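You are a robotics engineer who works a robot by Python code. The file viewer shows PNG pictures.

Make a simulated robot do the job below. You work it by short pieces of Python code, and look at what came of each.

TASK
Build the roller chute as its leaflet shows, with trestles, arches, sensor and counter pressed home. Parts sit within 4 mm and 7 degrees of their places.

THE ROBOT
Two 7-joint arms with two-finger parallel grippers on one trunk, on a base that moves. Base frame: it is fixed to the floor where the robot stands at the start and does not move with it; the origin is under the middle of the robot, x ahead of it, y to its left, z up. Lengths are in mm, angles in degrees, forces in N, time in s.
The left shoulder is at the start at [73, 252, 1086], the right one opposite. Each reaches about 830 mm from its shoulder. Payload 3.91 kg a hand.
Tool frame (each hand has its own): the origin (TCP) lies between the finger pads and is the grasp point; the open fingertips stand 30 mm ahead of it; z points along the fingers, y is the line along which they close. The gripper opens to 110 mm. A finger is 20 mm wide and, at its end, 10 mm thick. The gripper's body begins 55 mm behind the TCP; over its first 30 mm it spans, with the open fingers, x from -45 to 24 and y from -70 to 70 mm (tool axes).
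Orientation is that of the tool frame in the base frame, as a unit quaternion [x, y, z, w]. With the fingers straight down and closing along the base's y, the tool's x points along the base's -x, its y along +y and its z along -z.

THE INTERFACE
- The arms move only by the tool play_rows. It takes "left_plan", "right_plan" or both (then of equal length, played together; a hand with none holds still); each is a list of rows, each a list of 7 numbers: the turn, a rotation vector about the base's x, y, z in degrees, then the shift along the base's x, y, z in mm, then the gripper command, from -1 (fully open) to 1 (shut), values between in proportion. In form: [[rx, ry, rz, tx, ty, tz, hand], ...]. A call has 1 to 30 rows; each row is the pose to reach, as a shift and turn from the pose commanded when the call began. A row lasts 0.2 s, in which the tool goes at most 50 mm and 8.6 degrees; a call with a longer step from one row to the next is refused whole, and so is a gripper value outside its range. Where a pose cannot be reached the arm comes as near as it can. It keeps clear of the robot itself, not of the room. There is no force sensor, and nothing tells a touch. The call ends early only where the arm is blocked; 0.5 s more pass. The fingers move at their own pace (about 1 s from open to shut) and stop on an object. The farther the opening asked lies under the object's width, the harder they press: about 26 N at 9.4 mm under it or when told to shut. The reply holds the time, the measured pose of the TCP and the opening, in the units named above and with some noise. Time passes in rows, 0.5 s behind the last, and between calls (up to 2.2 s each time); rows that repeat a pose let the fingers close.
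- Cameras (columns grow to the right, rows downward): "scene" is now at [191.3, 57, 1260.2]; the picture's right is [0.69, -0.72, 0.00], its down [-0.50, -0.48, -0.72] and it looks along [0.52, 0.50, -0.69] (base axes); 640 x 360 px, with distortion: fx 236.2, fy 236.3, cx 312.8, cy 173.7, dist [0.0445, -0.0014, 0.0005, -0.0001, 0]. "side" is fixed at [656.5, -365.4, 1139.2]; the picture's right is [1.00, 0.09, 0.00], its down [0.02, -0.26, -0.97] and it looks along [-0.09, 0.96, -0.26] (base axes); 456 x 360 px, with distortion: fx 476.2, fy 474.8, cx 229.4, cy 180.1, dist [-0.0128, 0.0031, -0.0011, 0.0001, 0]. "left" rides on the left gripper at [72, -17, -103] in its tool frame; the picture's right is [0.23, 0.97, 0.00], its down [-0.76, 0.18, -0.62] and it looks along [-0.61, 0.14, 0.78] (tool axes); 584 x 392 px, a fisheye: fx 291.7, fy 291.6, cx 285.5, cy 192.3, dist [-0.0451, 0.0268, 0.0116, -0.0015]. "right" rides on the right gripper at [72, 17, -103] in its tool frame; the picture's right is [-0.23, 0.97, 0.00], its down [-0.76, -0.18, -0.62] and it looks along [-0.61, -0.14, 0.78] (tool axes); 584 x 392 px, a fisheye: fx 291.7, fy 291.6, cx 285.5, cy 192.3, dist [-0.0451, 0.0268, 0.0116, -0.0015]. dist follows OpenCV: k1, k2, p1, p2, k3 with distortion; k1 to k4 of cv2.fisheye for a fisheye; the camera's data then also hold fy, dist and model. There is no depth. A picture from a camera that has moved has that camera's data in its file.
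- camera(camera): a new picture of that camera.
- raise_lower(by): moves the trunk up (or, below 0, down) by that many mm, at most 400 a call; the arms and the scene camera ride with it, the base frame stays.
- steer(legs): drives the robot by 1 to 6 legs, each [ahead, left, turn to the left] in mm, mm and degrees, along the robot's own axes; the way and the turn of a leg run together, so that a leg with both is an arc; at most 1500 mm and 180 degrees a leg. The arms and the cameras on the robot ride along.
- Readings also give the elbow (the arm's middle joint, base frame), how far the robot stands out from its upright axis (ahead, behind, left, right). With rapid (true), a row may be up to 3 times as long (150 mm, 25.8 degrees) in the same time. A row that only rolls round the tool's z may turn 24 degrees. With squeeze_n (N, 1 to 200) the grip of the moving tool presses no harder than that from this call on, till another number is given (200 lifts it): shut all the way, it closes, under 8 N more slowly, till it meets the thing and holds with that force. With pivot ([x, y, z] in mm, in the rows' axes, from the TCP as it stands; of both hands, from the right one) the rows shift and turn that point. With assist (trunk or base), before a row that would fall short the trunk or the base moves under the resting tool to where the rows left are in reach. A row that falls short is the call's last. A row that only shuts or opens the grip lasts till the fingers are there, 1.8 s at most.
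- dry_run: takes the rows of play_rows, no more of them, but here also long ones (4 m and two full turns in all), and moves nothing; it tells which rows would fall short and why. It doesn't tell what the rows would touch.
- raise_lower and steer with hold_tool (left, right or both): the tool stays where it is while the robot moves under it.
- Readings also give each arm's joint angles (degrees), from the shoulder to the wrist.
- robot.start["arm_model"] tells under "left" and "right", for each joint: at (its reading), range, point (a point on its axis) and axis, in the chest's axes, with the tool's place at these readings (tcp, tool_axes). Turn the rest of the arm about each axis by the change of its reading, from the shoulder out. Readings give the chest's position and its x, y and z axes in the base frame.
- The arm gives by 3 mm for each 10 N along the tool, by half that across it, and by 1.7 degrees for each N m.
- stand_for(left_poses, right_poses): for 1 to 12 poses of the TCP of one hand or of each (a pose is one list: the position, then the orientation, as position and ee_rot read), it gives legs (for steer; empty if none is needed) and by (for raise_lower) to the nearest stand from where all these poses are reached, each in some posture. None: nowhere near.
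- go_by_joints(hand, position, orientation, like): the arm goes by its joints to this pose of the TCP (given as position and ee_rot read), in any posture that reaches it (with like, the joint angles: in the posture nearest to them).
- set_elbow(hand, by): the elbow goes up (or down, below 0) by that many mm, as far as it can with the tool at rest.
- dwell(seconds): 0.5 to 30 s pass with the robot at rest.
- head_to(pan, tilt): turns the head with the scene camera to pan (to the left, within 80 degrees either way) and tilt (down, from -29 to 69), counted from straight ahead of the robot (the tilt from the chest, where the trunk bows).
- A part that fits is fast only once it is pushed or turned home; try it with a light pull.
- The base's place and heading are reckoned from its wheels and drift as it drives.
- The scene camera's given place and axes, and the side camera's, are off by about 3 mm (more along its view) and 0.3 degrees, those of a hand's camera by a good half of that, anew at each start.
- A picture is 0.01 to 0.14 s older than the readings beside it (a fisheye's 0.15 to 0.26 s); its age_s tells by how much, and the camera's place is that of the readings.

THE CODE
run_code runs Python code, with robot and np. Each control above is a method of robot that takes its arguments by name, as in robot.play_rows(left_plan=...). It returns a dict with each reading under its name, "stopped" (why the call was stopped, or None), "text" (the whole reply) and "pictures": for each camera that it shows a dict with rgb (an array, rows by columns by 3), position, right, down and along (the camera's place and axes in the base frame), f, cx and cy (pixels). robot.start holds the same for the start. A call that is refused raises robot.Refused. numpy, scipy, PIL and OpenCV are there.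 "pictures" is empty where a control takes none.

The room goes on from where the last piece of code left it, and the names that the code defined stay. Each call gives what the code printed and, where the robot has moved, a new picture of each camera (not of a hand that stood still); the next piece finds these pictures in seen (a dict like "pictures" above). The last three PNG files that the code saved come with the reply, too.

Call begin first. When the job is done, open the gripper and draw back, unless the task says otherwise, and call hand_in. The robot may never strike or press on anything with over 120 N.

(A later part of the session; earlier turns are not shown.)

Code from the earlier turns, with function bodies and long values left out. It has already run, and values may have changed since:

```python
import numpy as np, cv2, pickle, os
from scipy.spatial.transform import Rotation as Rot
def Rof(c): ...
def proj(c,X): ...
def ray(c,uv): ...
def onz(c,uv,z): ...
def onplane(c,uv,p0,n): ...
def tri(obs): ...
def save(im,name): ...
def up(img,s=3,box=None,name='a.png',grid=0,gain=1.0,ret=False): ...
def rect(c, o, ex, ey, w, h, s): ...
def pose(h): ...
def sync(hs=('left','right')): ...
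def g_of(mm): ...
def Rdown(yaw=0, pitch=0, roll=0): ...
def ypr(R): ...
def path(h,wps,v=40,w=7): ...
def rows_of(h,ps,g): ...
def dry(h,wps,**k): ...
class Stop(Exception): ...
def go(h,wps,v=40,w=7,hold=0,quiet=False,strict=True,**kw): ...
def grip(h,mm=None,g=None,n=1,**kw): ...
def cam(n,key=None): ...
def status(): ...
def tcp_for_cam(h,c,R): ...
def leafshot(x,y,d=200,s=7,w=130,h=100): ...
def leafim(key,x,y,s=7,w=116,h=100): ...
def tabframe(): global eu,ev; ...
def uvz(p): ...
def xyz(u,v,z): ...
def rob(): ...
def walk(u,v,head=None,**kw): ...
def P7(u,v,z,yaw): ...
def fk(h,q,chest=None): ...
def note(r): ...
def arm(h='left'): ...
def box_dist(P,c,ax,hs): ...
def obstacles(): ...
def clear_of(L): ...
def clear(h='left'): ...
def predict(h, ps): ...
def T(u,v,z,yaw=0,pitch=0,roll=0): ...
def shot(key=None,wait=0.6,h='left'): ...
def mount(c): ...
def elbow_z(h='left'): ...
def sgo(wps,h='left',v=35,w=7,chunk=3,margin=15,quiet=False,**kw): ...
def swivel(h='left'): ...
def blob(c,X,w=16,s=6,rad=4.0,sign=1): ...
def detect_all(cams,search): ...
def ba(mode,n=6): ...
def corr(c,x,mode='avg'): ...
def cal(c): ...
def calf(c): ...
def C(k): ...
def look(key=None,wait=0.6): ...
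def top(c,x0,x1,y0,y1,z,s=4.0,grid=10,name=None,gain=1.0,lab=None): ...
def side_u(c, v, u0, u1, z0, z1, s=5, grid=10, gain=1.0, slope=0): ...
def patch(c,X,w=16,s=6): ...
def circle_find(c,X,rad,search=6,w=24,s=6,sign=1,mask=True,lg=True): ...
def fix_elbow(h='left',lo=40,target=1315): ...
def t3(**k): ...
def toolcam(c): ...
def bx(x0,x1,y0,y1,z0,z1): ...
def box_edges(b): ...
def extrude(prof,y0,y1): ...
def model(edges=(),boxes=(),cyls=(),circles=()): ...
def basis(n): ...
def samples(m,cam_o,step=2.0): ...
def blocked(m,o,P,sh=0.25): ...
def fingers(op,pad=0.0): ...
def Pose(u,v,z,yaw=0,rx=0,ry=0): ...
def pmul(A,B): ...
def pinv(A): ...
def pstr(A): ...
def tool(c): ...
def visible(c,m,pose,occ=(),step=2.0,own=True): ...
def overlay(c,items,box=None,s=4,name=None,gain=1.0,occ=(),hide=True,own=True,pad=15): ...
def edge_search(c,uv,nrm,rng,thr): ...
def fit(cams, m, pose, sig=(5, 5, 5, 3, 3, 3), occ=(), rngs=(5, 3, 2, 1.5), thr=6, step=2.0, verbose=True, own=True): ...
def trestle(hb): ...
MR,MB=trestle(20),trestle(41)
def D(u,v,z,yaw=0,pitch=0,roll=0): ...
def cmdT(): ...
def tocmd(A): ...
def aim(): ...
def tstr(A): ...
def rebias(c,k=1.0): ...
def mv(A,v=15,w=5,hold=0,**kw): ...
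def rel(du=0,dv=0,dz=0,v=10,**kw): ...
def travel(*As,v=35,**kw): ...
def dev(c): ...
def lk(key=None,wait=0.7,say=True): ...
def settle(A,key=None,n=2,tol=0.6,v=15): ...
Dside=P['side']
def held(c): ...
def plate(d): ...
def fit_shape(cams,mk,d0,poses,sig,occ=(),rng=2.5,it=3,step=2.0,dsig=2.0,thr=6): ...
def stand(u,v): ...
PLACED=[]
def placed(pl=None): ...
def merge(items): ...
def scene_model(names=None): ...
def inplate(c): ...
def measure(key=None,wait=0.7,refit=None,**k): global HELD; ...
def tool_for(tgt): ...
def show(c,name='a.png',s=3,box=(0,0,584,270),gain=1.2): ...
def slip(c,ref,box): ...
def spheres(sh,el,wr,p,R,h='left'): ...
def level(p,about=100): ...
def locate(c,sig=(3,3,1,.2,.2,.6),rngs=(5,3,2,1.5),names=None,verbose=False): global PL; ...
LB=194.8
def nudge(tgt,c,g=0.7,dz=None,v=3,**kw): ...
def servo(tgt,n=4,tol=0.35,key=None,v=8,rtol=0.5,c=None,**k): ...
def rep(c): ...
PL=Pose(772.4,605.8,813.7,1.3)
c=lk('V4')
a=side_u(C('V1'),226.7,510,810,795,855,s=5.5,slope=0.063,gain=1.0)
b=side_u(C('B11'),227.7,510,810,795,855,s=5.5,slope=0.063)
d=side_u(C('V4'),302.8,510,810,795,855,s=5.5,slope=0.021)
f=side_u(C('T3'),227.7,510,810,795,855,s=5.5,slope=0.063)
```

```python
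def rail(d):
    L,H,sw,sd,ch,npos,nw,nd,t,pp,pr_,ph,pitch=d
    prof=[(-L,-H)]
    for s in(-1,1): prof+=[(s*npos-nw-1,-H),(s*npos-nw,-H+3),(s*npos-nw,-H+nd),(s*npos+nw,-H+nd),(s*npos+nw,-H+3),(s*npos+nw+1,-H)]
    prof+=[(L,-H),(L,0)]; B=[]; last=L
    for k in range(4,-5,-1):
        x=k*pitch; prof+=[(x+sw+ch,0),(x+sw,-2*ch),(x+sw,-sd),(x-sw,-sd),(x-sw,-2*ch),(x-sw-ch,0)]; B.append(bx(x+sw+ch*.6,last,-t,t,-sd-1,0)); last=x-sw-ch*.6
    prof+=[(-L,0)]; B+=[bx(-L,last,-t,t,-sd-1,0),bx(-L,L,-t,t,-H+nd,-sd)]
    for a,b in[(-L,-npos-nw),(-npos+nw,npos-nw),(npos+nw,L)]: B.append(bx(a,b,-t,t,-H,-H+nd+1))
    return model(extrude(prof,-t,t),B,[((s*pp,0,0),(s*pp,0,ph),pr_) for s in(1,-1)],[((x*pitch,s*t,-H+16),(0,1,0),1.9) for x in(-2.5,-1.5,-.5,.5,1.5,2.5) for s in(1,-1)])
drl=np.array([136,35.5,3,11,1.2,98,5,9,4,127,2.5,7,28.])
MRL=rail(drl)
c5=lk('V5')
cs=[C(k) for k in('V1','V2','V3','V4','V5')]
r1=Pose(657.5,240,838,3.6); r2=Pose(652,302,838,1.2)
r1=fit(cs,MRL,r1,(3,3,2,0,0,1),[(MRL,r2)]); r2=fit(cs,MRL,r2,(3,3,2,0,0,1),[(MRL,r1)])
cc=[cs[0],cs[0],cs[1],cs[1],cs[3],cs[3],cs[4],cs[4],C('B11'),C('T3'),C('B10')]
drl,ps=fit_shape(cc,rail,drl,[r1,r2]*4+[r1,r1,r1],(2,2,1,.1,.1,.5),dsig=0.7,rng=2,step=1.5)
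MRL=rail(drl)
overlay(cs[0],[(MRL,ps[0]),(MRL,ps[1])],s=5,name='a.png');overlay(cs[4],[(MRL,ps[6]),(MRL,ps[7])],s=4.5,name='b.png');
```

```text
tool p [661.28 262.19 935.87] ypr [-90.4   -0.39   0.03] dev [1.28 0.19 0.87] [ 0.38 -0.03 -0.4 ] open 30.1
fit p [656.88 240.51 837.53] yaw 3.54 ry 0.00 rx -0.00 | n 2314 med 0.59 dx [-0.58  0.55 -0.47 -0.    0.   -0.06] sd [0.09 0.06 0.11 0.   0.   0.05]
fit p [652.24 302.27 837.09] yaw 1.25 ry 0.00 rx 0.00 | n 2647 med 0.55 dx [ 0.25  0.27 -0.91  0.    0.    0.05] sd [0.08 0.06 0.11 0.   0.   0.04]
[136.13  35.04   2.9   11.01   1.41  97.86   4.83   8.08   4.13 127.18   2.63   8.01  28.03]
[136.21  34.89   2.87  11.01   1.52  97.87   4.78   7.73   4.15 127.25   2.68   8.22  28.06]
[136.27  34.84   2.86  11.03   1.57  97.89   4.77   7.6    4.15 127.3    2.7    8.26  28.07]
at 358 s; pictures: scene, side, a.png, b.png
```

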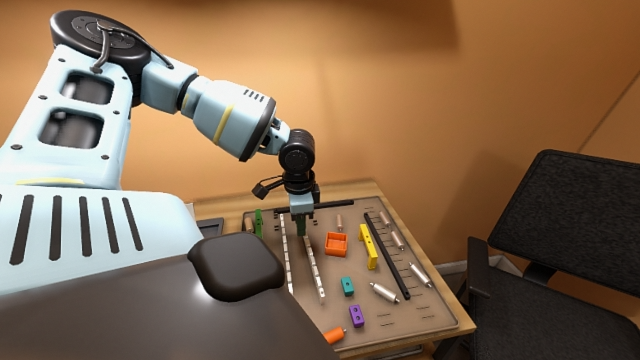

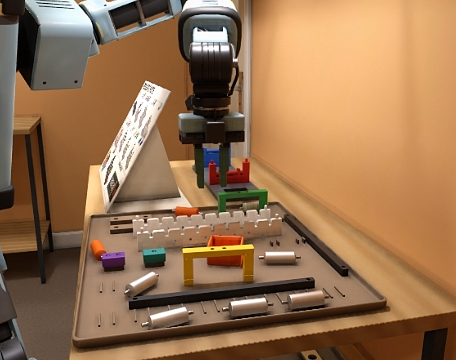

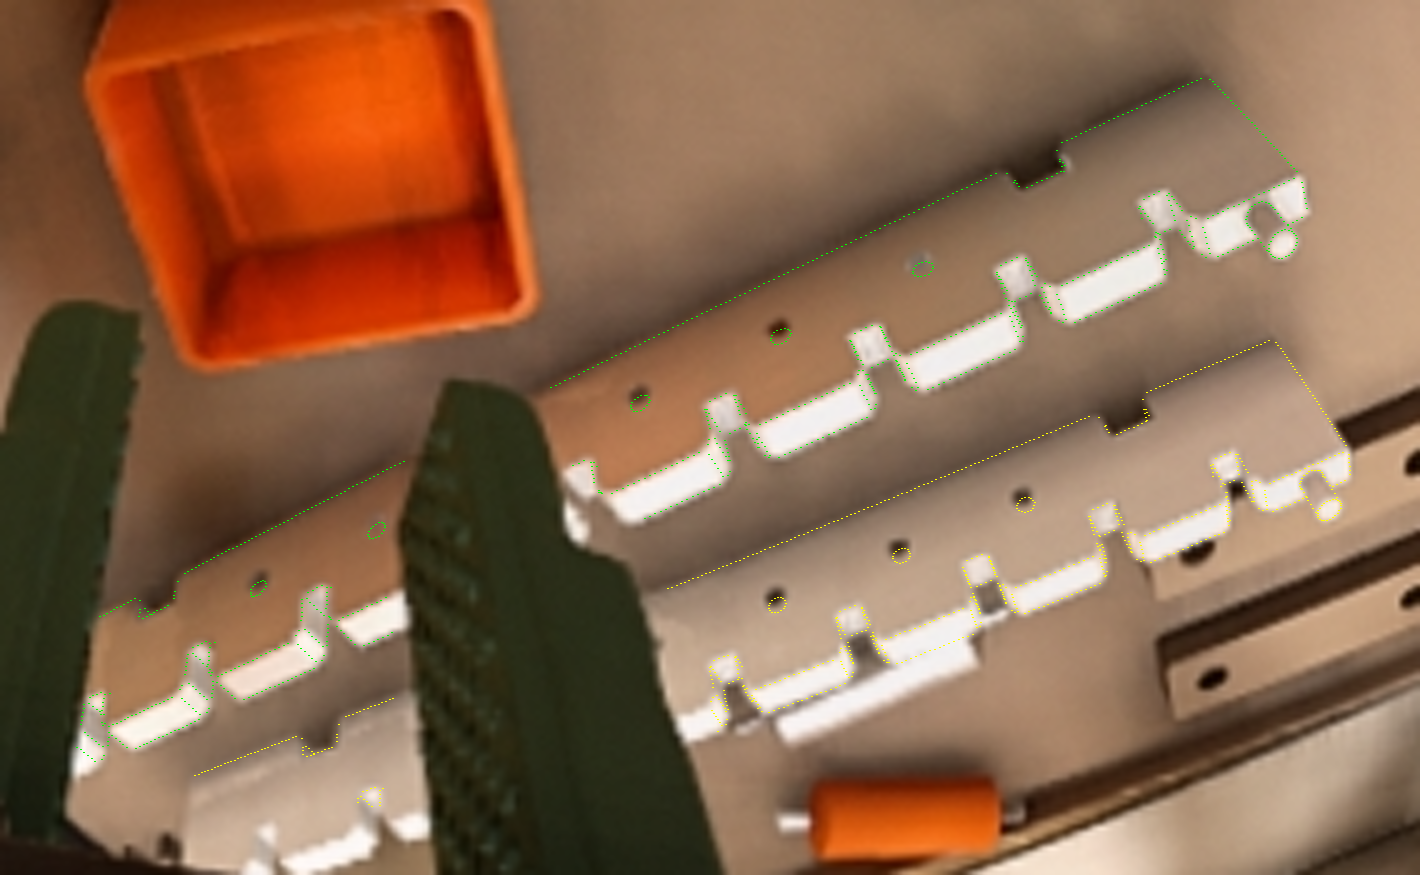

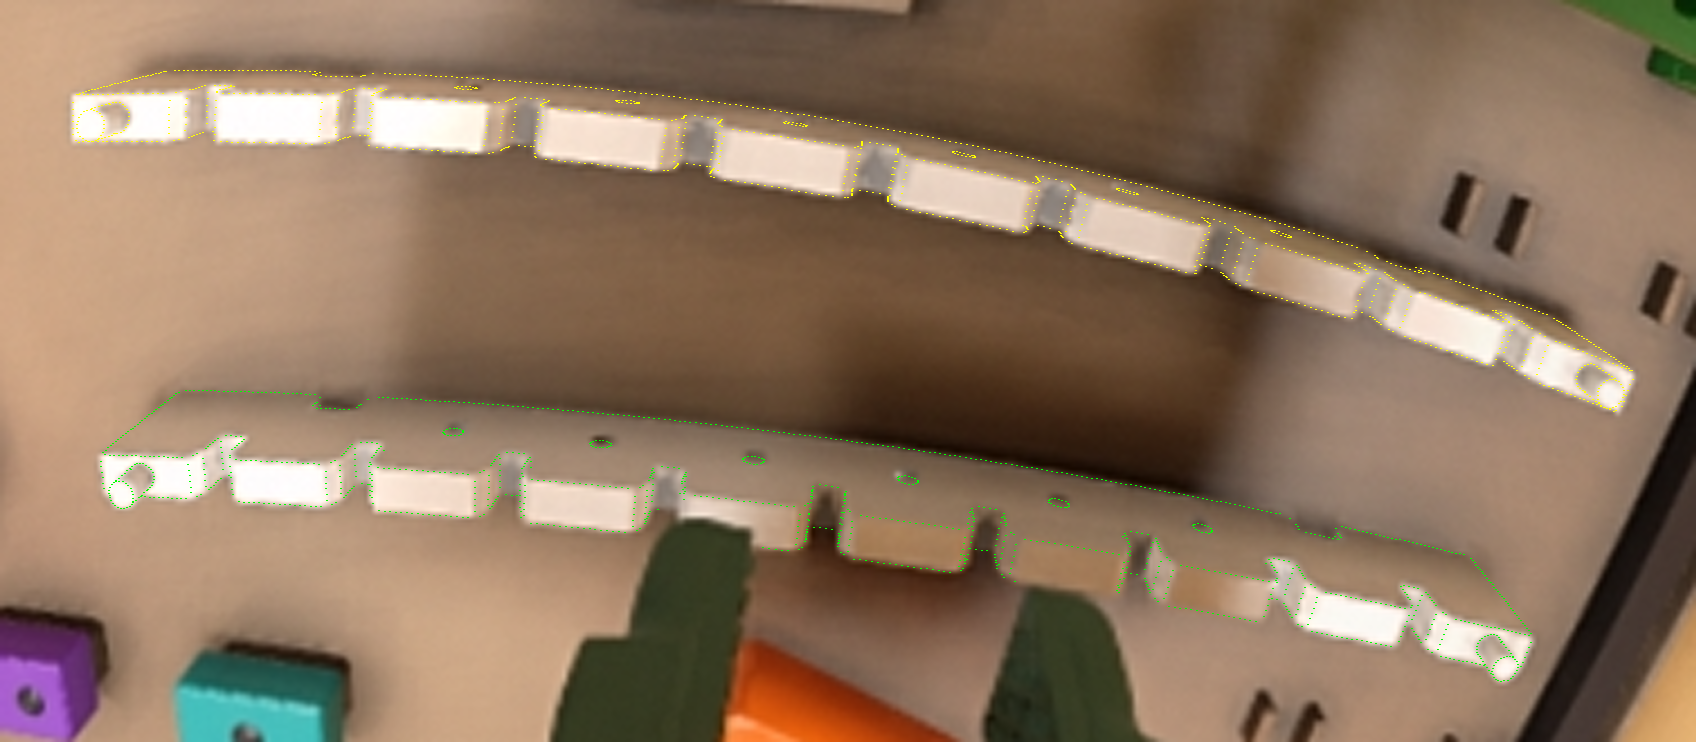

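```python
def trestle2(hb,d):
    dhb,dp,dd,rh,rr,d0,d1,pi,L,pp,pr_,ph,t=d
    hb=hb+dhb; hp=hb+dp; hd=hb+dd
    prof=[(-L,0),(L,0),(L,hp),(pi,hp),(pi,hb),(d1,hb),(d1,hd),(d0,hd),(d0,hb),(-d0,hb),(-d0,hd),(-d1,hd),(-d1,hb),(-pi,hb),(-pi,hp),(-L,hp)]
    B=[bx(-L,L,-t,t,0,hb)]+[bx(a,b,-t,t,0,h) for a,b,h in[(-L,-pi,hp),(pi,L,hp),(-d1,-d0,hd),(d0,d1,hd)]]
    cy=[((-pi,0,hb+rh),(pi,0,hb+rh),rr)]+[((s*pp,0,hp),(s*pp,0,hp+ph),pr_) for s in(1,-1)]
    return model(extrude(prof,-t,t),B,cy)
d0=[0,34,18,8,4.5,21,28,37,53,46,2.6,9,6]
cs=[C(k) for k in('T0','T1','T2','T3','G30','R0','R1')]
dR,_=fit_shape(cs+[C('V0')],lambda d:trestle2(20,d),d0,[Pose(516.9,339.1,812.9,.15)]*7+[Pose(773,605.6,813.3,1.3)],(1.5,1.5,.7,.1,.1,.5),dsig=0.7,rng=2,step=1.2)
dB,_=fit_shape(cs+[C('V0')],lambda d:trestle2(41,d),d0,[Pose(516.7,389.3,812.9,.15)]*7+[pmul(Pose(773,605.6,813.3,1.3),Pose(0,LB,0))],(1.5,1.5,.7,.1,.1,.5),dsig=0.7,rng=2,step=1.2)
```

```text
[ 0.66 33.72 17.51  7.4   4.68 20.97 27.73 36.63 53.   46.07  2.56  9.39  5.89]
[ 1.17 33.42 17.25  6.86  4.75 20.93 27.56 36.51 52.98 46.07  2.54  9.58  5.84]
[ 1.38 33.33 17.2   6.62  4.79 20.92 27.48 36.47 52.98 46.07  2.52  9.62  5.82]
[-0.03 34.16 17.76  8.23  4.37 20.96 27.77 36.73 53.01 46.05  2.68  9.19  5.84]
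[-0.06 34.15 17.7   8.35  4.28 20.96 27.68 36.68 53.03 46.09  2.7   9.27  5.81]
[-0.1  34.11 17.67  8.42  4.23 20.95 27.65 36.67 53.04 46.1   2.72  9.3   5.81]
at 358 s; pictures: none, as the robot has not moved
```

```python
dT=[0,34,17.7,8.2,4.4,21,27.7,36.7,53,46.05,2.6,9.4,5.85]
MR,MB=trestle2(20,dT),trestle2(41,dT)
PLACED[:]=[('red',MR,Pose(0,0,0)),('blue',MB,Pose(0,LB,0))]
drl=np.array([136.1,34.6,2.9,11,1.55,98,4.85,7.5,4.1,127.2,2.6,8.3,28.]); MRL=rail(drl)
def yawof(p): return p[1].as_euler('ZYX',degrees=True)[0]
def gp(p,x=0,y=0,z=0,yaw=0,pitch=0,roll=0): return pmul(p,D(x,y,z,yaw,pitch,roll))
grip('left',22)
travel(gp(r1,-42,0,85))
c=settle(gp(r1,-42,0,55),'W0',n=1); r1=fit(c,MRL,r1,(2,2,.5,0,0,1),[(MRL,r2)])
c=settle(gp(r1,-42,0,10),'W1',n=1,v=8); r1b=fit(c,MRL,r1,(2,2,.5,0,0,1),[(MRL,r2)]); print(pstr(pmul(pinv(tool(c)),r1b)))
overlay(c,[(MRL,r1b),(MRL,r2)],box=(150,0,450,260),s=4,name='a.png');
```

```text
left opening 22.2 pos [541.1, 462.4, 936.1] 
tcp [615.43 237.56 924.4 ] ypr [3.36 0.04 0.22] err [-0.6  -0.08  2.22] q [-12.4, 132.7, 11.1, 125.8, 103.1, -45.5, 112.3] clear [('lamp', 50, 'elbow'), ('leaf', 78, 'cam')]
  settled p [613.59 237.43 892.46] ypr [3.2  0.03 0.17] dev [-1.38 -0.49 -0.07] [ 0.17 -0.02 -0.34] n 1
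fit p [655.81 240.24 837.77] yaw 3.69 ry 0.00 rx -0.00 | n 344 med 0.25 dx [-1.08 -0.2   0.23 -0.    0.    0.15] sd [0.24 0.13 0.39 0.   0.   0.1 ]
  settled p [613.71 237.96 847.81] ypr [3.72 0.01 0.18] dev [-0.2   0.42  0.04] [ 0.19 -0.    0.03] n 0
fit p [656.26 240.96 837.98] yaw 3.66 ry 0.00 rx -0.00 | n 259 med 0.22 dx [ 0.49  0.69  0.22 -0.    0.   -0.03] sd [0.16 0.13 0.36 0.   0.   0.09]
p [-42.66   0.21   9.84] yaw -179.94 ry -0.01 rx 179.82
at 370 s; pictures: scene, left, side, a.png
```

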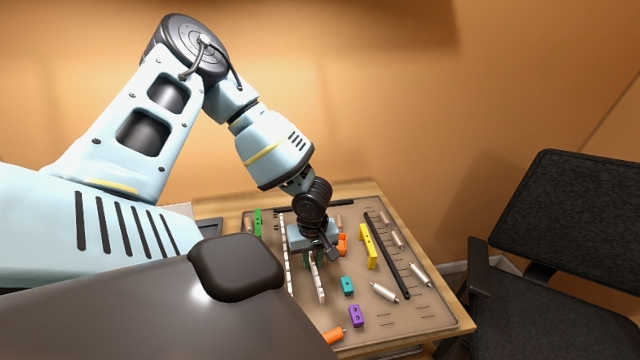

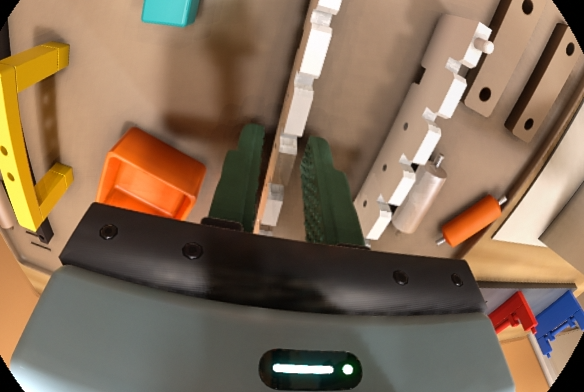

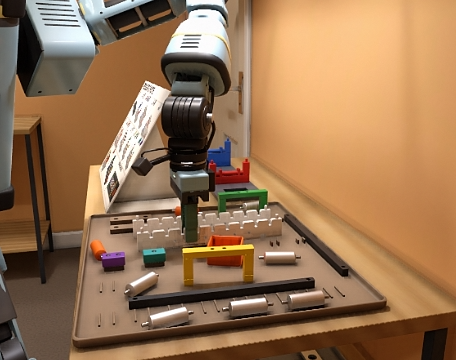

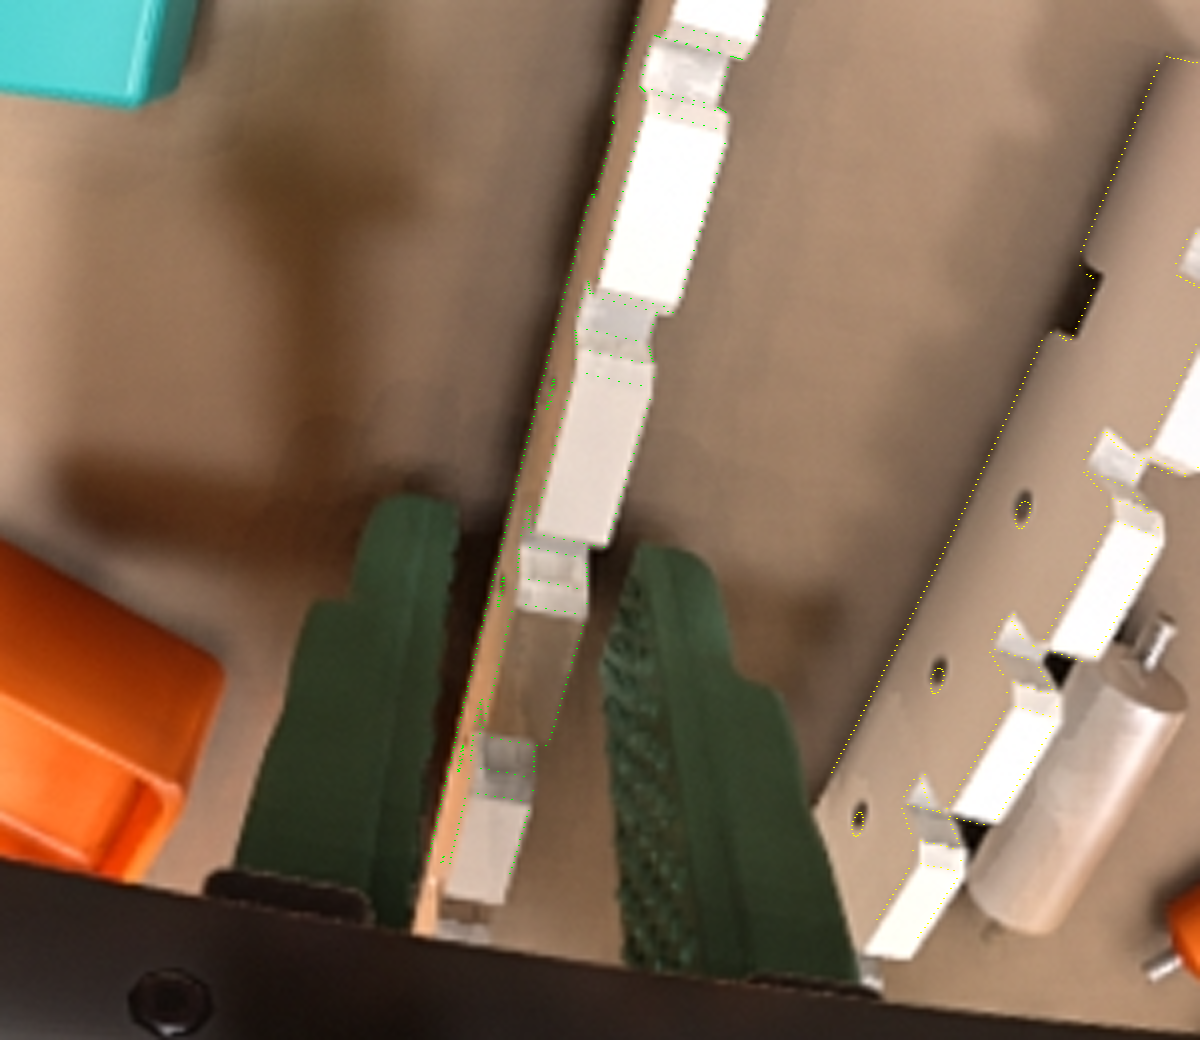

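```python
grip('left',g=1,n=2)
c=lk('W2'); p3=fit(c,MRL,r1b,(1,1,.3,.3,.3,1),[(MRL,r2)]); H=pmul(pinv(tool(c)),p3); print(pstr(H)); HELD=(MRL,H); ref=c
rel(dz=20,v=5); c=lk('W3'); p=fit(c,MRL,held(c)[1],(1,1,1,.5,2,1)); print(pstr(pmul(pinv(tool(c)),p)),slip(c,ref,(285,0,345,70)))
rel(dz=90,v=20); c=lk('W4'); p=fit(c,MRL,held(c)[1],(1,1,1,.5,2,1)); print(pstr(pmul(pinv(tool(c)),p)))
sd=calf(cam('side')); overlay(sd,[held(c)],s=7,name='a.png',hide=False); overlay(c,[held(c)],box=(150,0,450,260),s=4,name='b.png');
```

```text
left opening 7.2 pos [504.4, 424.4, 847.5] 
  tool p [613.72 237.95 847.77] ypr [3.72 0.02 0.18] dev [-0.08  0.21 -0.02] [ 0.09 -0.01  0.02] open 7.2
fit p [656.26 240.85 837.96] yaw 3.70 ry -0.03 rx -0.10 | n 160 med 0.14 dx [-0.01 -0.11 -0.02 -0.1  -0.03  0.04] sd [0.17 0.23 0.28 0.19 0.27 0.15]
p [-42.63   0.1    9.83] yaw -179.98 ry 0.01 rx 179.72
  tool p [615.16 237.31 867.73] ypr [ 3.71 -0.    0.25] dev [ 1.36 -0.43 -0.06] [0.16 0.02 0.  ] open 7.2
fit p [657.75 240.22 857.87] yaw 3.65 ry -0.11 rx -0.11 | n 165 med 0.15 dx [ 0.06  0.   -0.03 -0.08 -0.1  -0.04] sd [0.18 0.27 0.81 0.22 0.78 0.19]
p [-42.68   0.1    9.86] yaw -179.94 ry 0.11 rx 179.64 (array([0., 0.]), 0.98)
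  tool p [614.04 237.32 958.07] ypr [ 3.74 -0.04  0.21] dev [ 0.24 -0.43  0.28] [0.12 0.06 0.03] open 7.2
fit p [656.66 240.11 948.32] yaw 3.62 ry 0.00 rx -0.06 | n 144 med 0.22 dx [ 0.09 -0.13  0.11  0.01 -0.03 -0.11] sd [0.16 0.3  0.75 0.37 0.74 0.21]
p [-42.72  -0.03   9.72] yaw -179.87 ry 0.04 rx 179.73
at 375 s; pictures: scene, left, side, a.png, b.png
```

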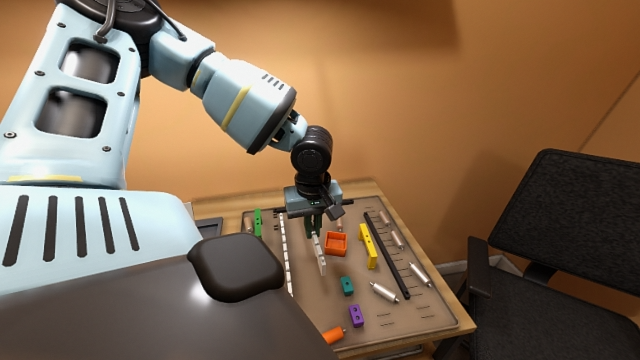

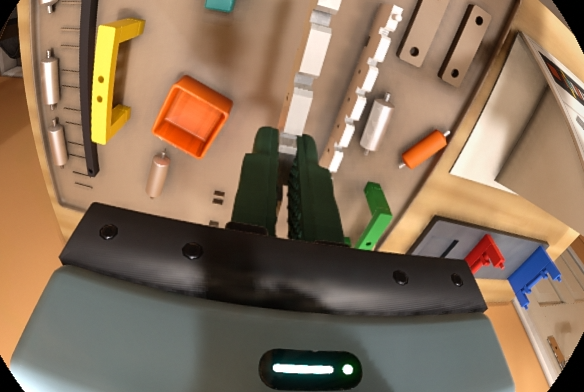

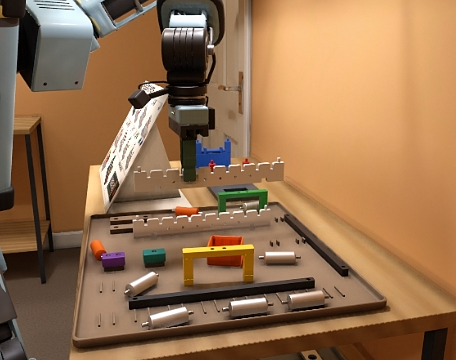

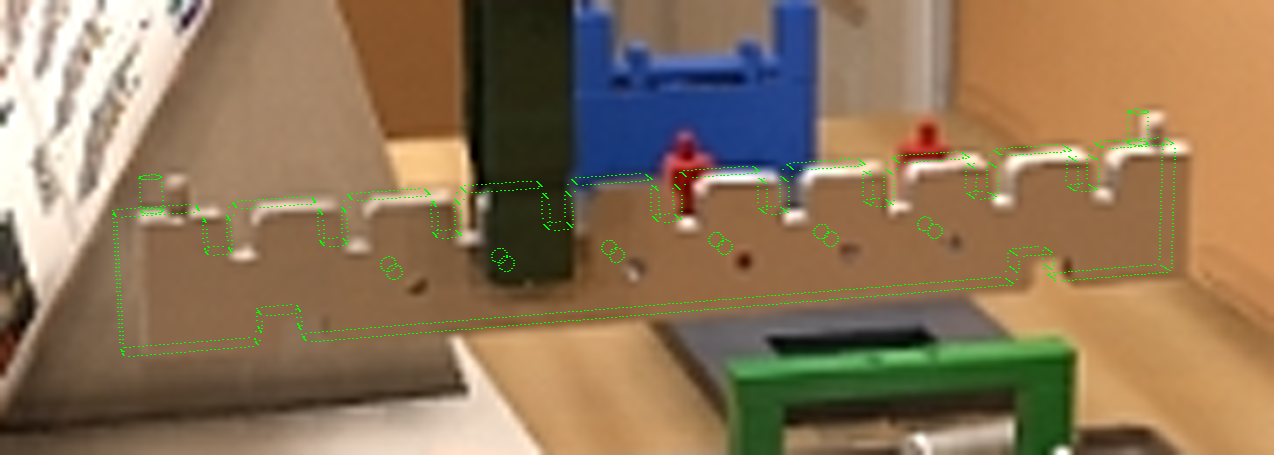

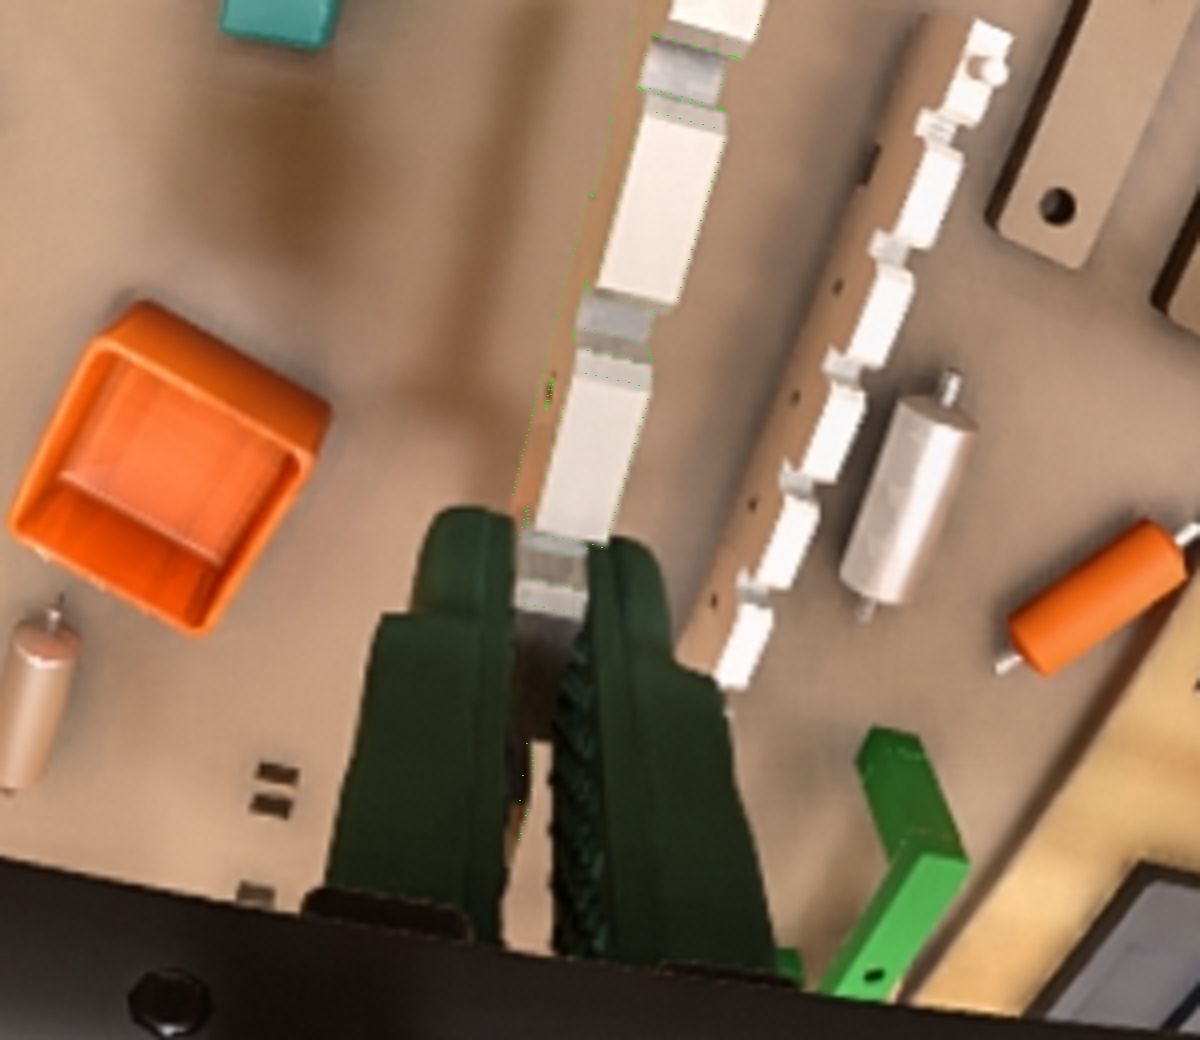

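```python
HELD=(MRL,(np.array([-42.65,0.05,9.8]),Rot.from_euler('ZYX',[180.05,0.03,179.85],degrees=True)))
TILT=6.17
def railpose(x,up=0): return Pose(x,94.0,70.1+up,-90,0,TILT)
travel(D(690,220,962,-45),D(760,280,962,-89),D(803,420,962,-89),D(803,640,962,-89),v=30)
travel(tool_for(railpose(31,52)),v=25)
c=look('W5'); locate(c,(4,4,1,.2,.2,1),(8,4,2,1.5),verbose=True); rebias(c); print(pstr(inplate(c))); show(c); print(clear())
```

```text
elbow 1241 -> 1317 swivel 68 -> 46 
tcp [804.62 640.4  961.5 ] ypr [-88.7    0.23  -0.12] err [-1.02  0.7   0.32] q [56.0, 130.5, -79.6, 98.4, 127.0, -51.8, -70.5] clear [('lamp', 54, 'elbow')]
tcp [803.22 741.29 950.4 ] ypr [-88.82  -5.99   0.15] err [-0.58 -0.24  1.7 ] q [59.7, 130.3, -91.5, 89.2, 126.4, -51.3, -81.9] clear [('lamp', 79, 'elbow')]
fit p [772.   605.1  813.19] yaw 1.34 ry 0.11 rx -0.05 | n 329 med 0.25 dx [-1.   -0.5  -0.02 -0.05  0.11  0.01] sd [0.4  0.19 0.62 0.16 0.16 0.13]
p [ 34.06  93.76 122.43] yaw -90.10 ry 5.98 rx 0.02
{'lamp': (89, 'elbow'), 'leaflet': (105, 'fore'), 'stand': (135, 'finger'), 'wall': (86, 'fore')}
at 391 s; pictures: scene, left, side, a.png
```

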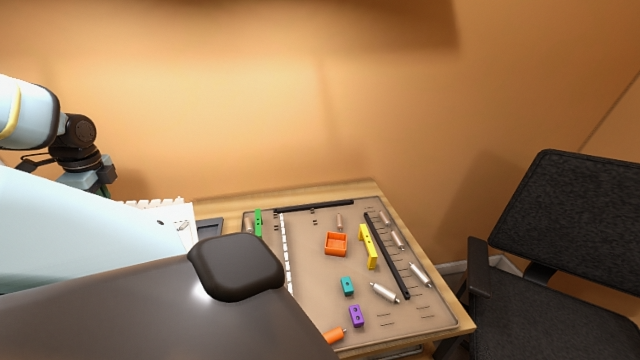

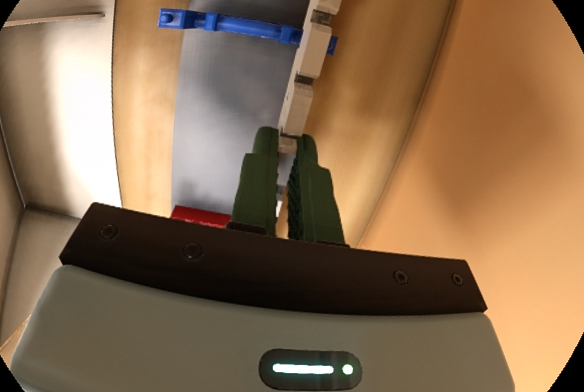

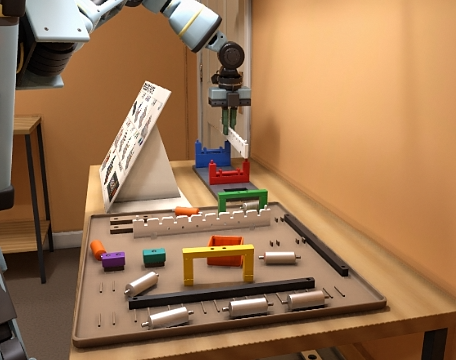

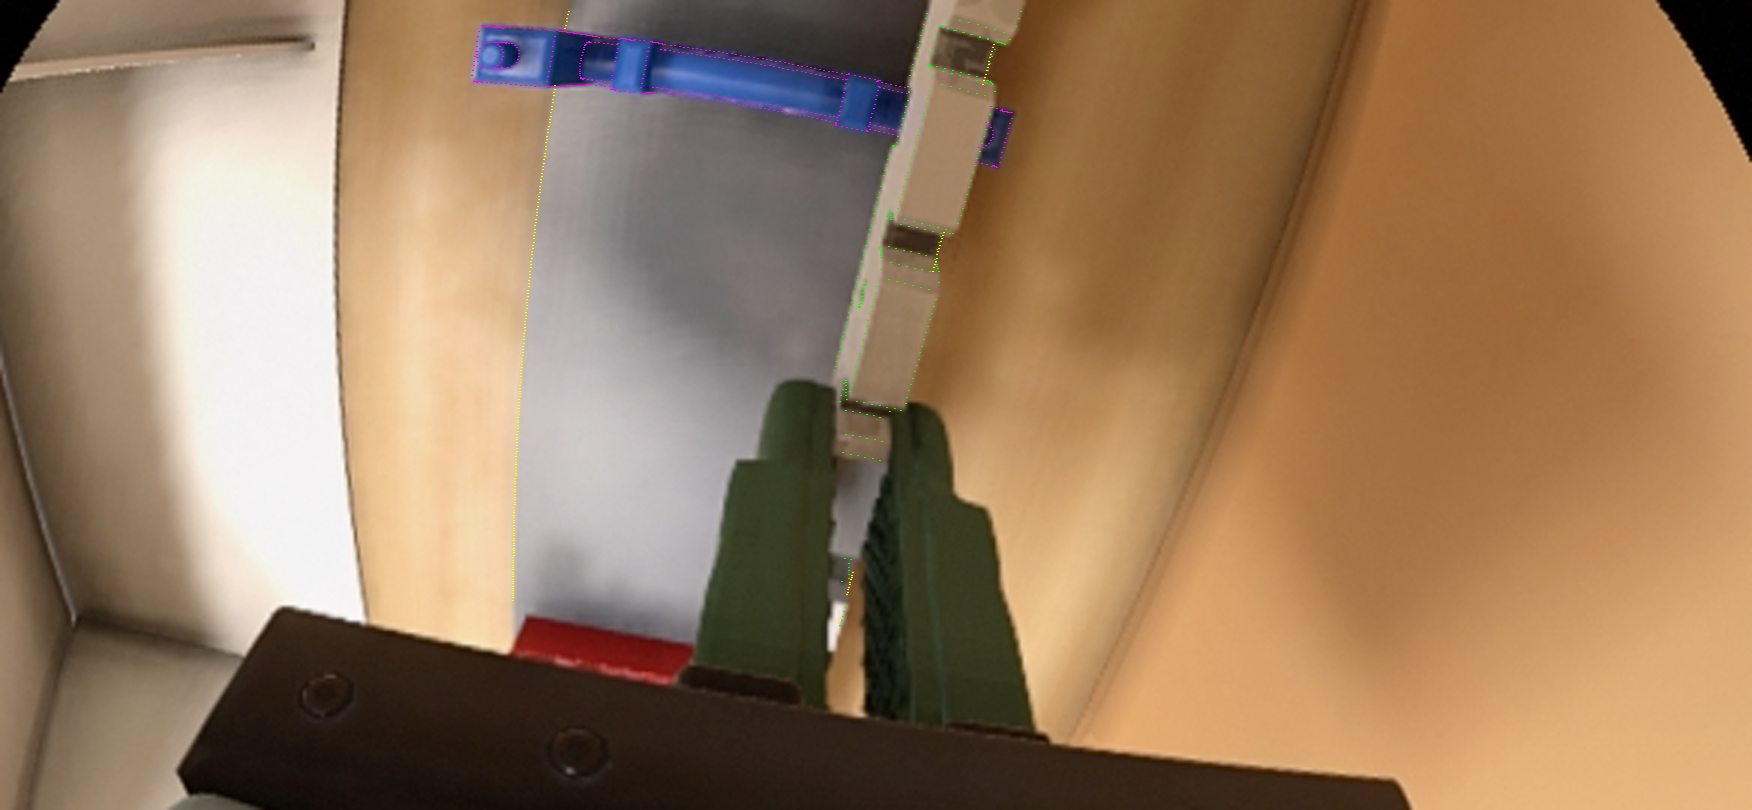

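```python
def ends(c):
    p=inplate(c); a=p[1].apply([[-98,0,-27.1],[98,0,-27.1]])+p[0]; print('     notch blue',a[0],'red',a[1]); return a
SG=dict(sig=(3,3,1,.15,.15,.15))
c=servo(railpose(30.5,38),n=2,tol=0.7,**SG); ends(c)
rel(dz=-20,v=5); c=measure(**SG); ends(c); ref=c; SB=(285,0,345,70)
c=servo(railpose(32.15,16),c=c,tol=0.25,**SG); ends(c); show(c,box=(130,0,420,200),s=5)
sd=calf(cam('side')); up(sd,10,(185,110,265,200),'b.png')
```

```text
part in plate: p [ 30.17  93.68 108.49] yaw -89.59 ry 6.01 rx -0.49 | plate [772.  605.6 813.2] 1.36 | cmd z 934.5 open 7.2
  part in plate: p [ 29.64  93.88 108.23] yaw -90.03 ry 6.43 rx 0.12 | plate [771.9 604.8 813.1] 1.27 | cmd z 934.2 open 7.2
     notch blue [ 29.75 194.3   92.28] red [29.65 -0.47 70.32]
  part in plate: p [29.77 94.31 87.66] yaw -90.00 ry 6.39 rx 0.21 | plate [771.7 605.9 812.9] 1.27 | cmd z 914.2 open 7.2
     notch blue [ 29.87 194.72  71.63] red [29.86 -0.07 49.83]
  part in plate: p [31.63 94.12 86.93] yaw -90.03 ry 6.40 rx 0.13 | plate [772.9 605.3 812.2] 1.31 | cmd z 912.7 open 7.2
  part in plate: p [31.81 94.04 85.49] yaw -89.99 ry 6.39 rx 0.18 | plate [772.2 605.7 812.8] 1.29 | cmd z 911.8 open 7.2
  part in plate: p [32.51 94.21 86.06] yaw -90.00 ry 6.43 rx 0.18 | plate [772.3 605.2 813. ] 1.26 | cmd z 912.5 open 7.2
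  part in plate: p [32.53 94.15 86.09] yaw -89.99 ry 6.44 rx 0.17 | plate [772.2 605.2 813.1] 1.26 | cmd z 912.5 open 7.2
     notch blue [ 32.6  194.57  70.15] red [32.62 -0.19 48.17]
at 400 s; pictures: scene, left, side, a.png, b.png
```

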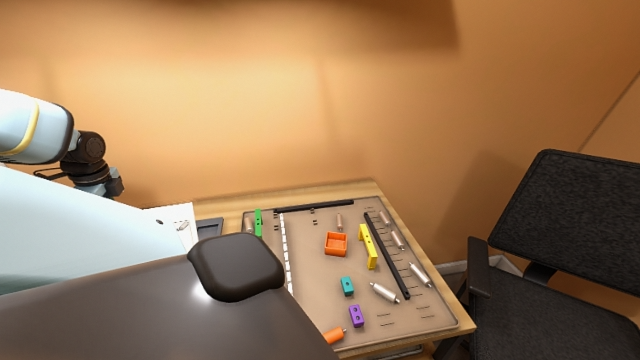

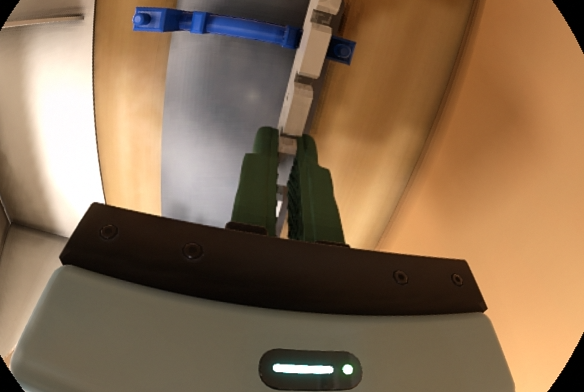

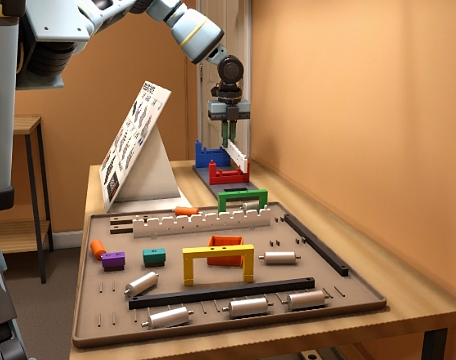

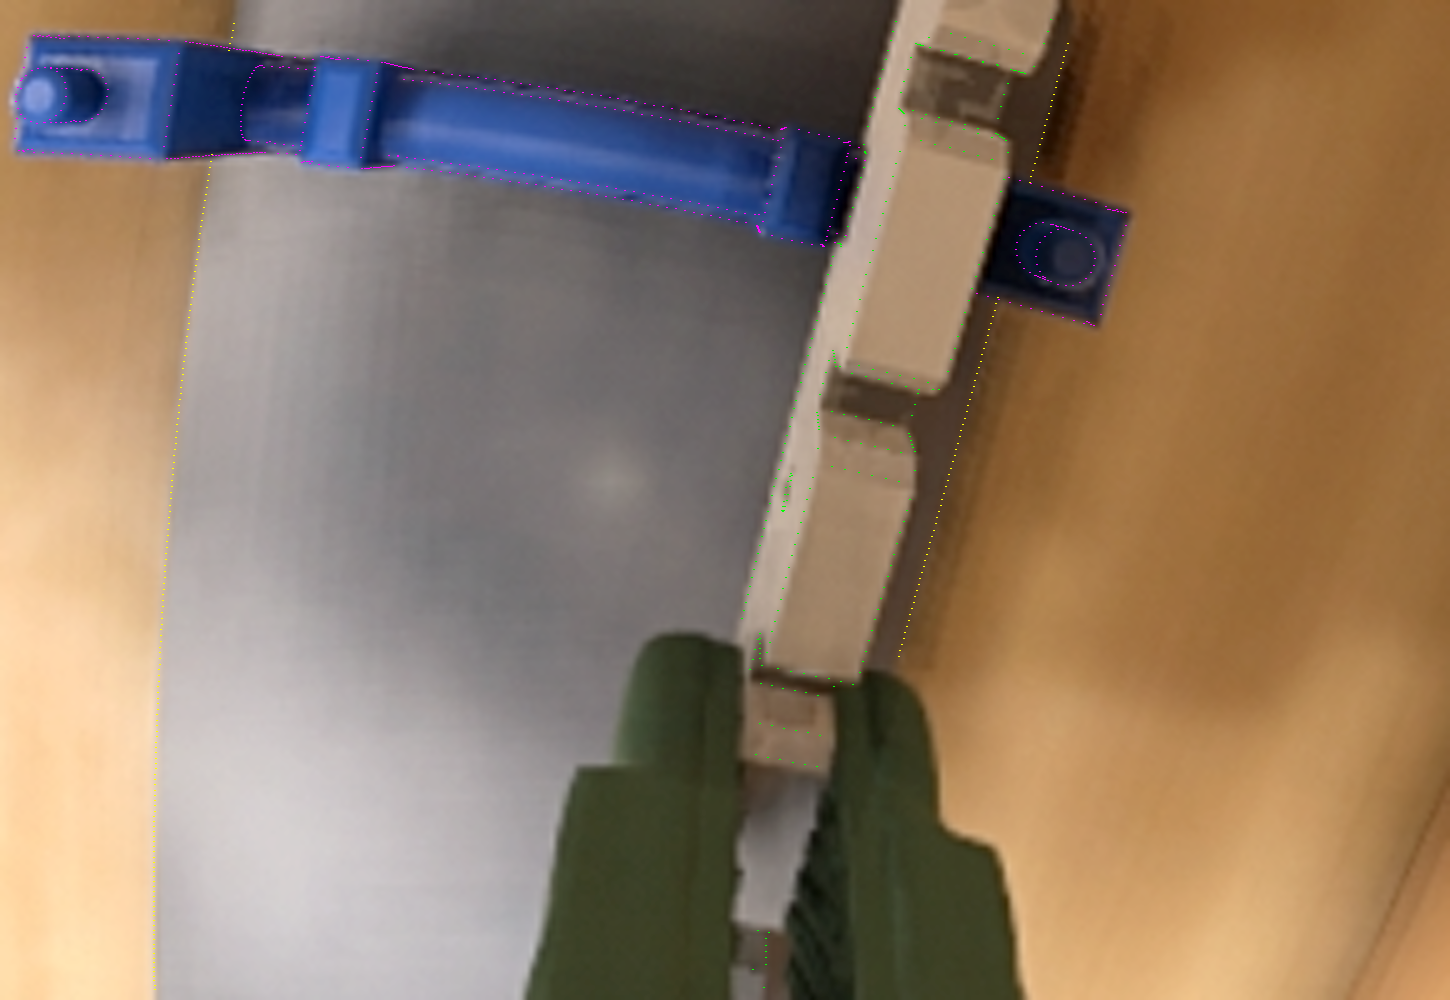

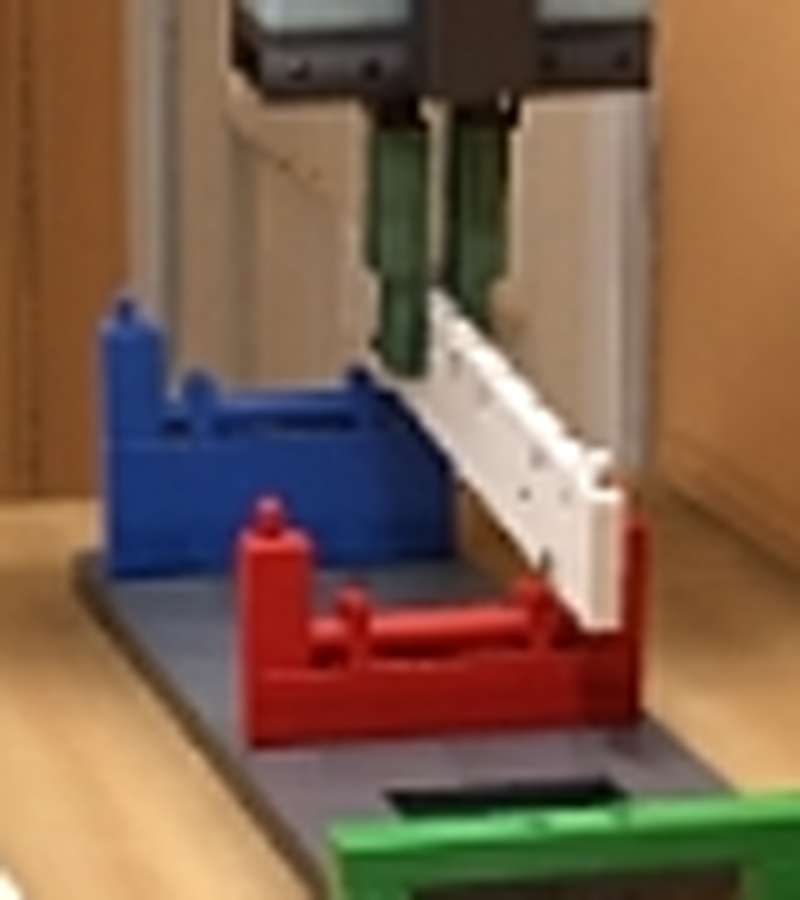

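```python
for dz in(-4,-4,-3,-3,-2,-1.5):
    rel(dz=dz,v=2); c=measure(**SG); ends(c); s=slip(c,ref,SB); print('   slip',s)
    if np.abs(s[0]).max()>1.2: break
sd=calf(cam('side')); up(sd,10,(185,110,265,200),'b.png')
```

```text
part in plate: p [32.54 94.26 82.7 ] yaw -89.99 ry 6.36 rx 0.16 | plate [772.3 606.1 812.7] 1.27 | cmd z 908.5 open 7.2
     notch blue [ 32.6  194.66  66.62] red [32.62 -0.14 44.92]
   slip (array([0., 0.]), 1.0)
  part in plate: p [31.74 94.34 78.11] yaw -90.03 ry 6.47 rx 0.22 | plate [772.4 605.1 813. ] 1.25 | cmd z 904.5 open 7.2
     notch blue [ 31.89 194.77  62.23] red [31.81  0.02 40.13]
   slip (array([0.  , 0.25]), 0.99)
  part in plate: p [31.91 94.35 75.8 ] yaw -89.99 ry 6.30 rx 0.19 | plate [771.8 605.8 813.5] 1.25 | cmd z 901.5 open 7.2
     notch blue [ 31.97 194.73  59.62] red [32.02 -0.09 38.11]
   slip (array([0.25, 0.  ]), 0.99)
  part in plate: p [31.76 93.82 72.62] yaw -90.02 ry 6.36 rx 0.14 | plate [772.5 606.4 812.8] 1.3 | cmd z 898.5 open 7.2
     notch blue [ 31.86 194.22  56.54] red [31.8  -0.57 34.83]
   slip (array([0.25, 0.  ]), 0.98)
  part in plate: p [31.77 94.1  70.82] yaw -90.06 ry 6.35 rx 0.18 | plate [771.9 605.4 813. ] 1.27 | cmd z 896.5 open 7.2
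     notch blue [ 31.95 194.5   54.72] red [31.76 -0.3  33.05]
   slip (array([0.25, 0.25]), 0.97)
  part in plate: p [31.84 93.74 70.36] yaw -89.99 ry 5.98 rx 0.22 | plate [772.6 605.6 813.5] 1.29 | cmd z 895.0 open 7.2
     notch blue [ 31.92 194.03  53.62] red [31.96 -0.9  33.19]
   slip (array([0.5, 0. ]), 0.96)
at 408 s; pictures: scene, left, side, b.png
```

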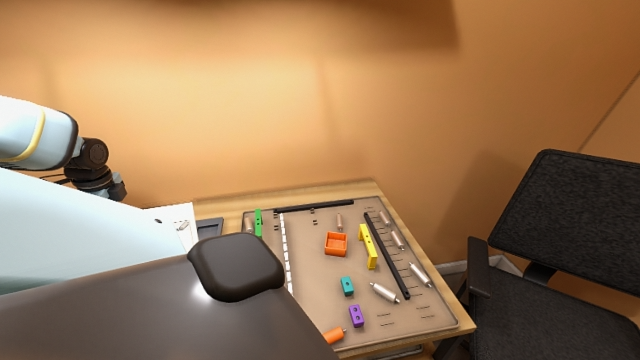

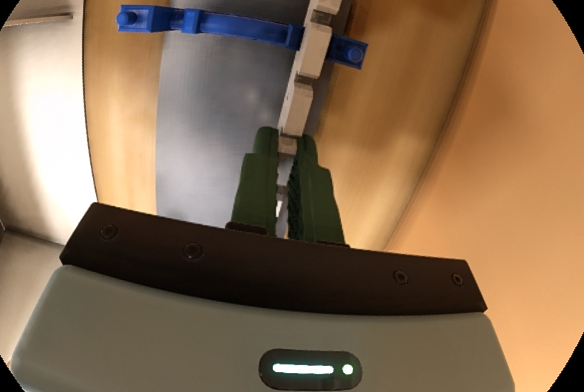

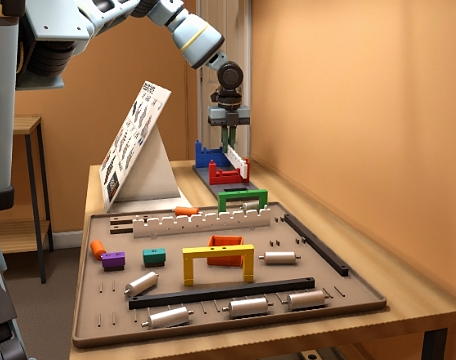

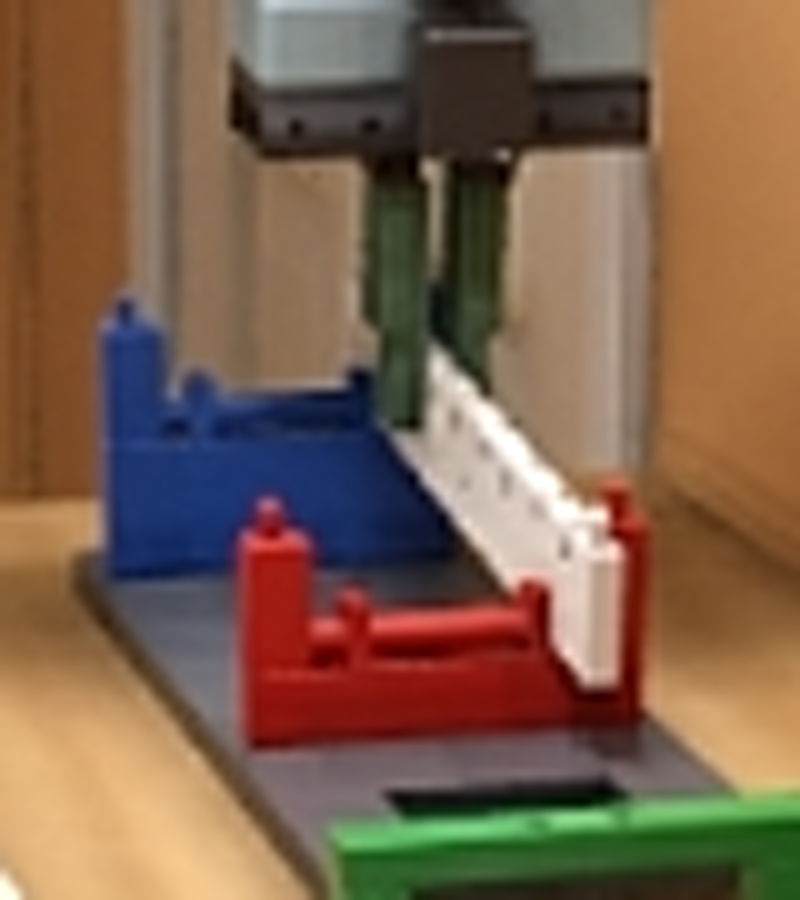

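```python
rel(dz=-2,v=2); c=measure(**SG); ends(c)
rel(dz=2,v=2); grip('left',22); HELD=None
PLACED.append(('railF',MRL,railpose(32.1)))
rel(dz=50,v=15)
travel(D(773,700,950,1.3)); c=measure('W6',names=['red','blue']); show(c)
def check(c,name,sig=(2,2,2,1,1,1),**k):
    i=[n for n,m,p in PLACED].index(name); n,m,p=PLACED[i]
    occ=[it for j,it in enumerate(placed()) if j!=i]+([held(c)] if HELD else [])
    q=pmul(pinv(PL),fit(c,m,pmul(PL,p),sig,occ,verbose=False,**k)); print('  ',name,pstr(q),'| off',np.round(q[0]-p[0],2)); return q
check(c,'railF');
```

```text
part in plate: p [31.74 93.76 69.97] yaw -90.00 ry 6.06 rx 0.33 | plate [772.6 605.6 813.6] 1.26 | cmd z 893.0 open 7.2
     notch blue [ 31.88 194.08  53.37] red [31.9  -0.83 32.68]
left opening 22.4 pos [517.9, 961.1, 896.4] 
  elbow 1349 -> 1315 swivel 23 -> 40 
tcp [773.01 700.58 946.  ] ypr [1.02 0.08 0.45] err [-1.39  0.58  0.67] q [61.5, 134.4, -91.2, 99.4, 127.1, -48.1, 11.3] clear [('lamp', 59, 'elbow'), ('leaf', 47, 'cam')]
  part in plate: - | plate [772.6 605.2 813.2] 1.38 | cmd z 945.3 open 22.4
   railF p [31.71 93.86 69.22] yaw -90.05 ry 5.92 rx -0.81 | off [-0.39 -0.14 -0.88]
at 419 s; pictures: scene, left, side, a.png
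```

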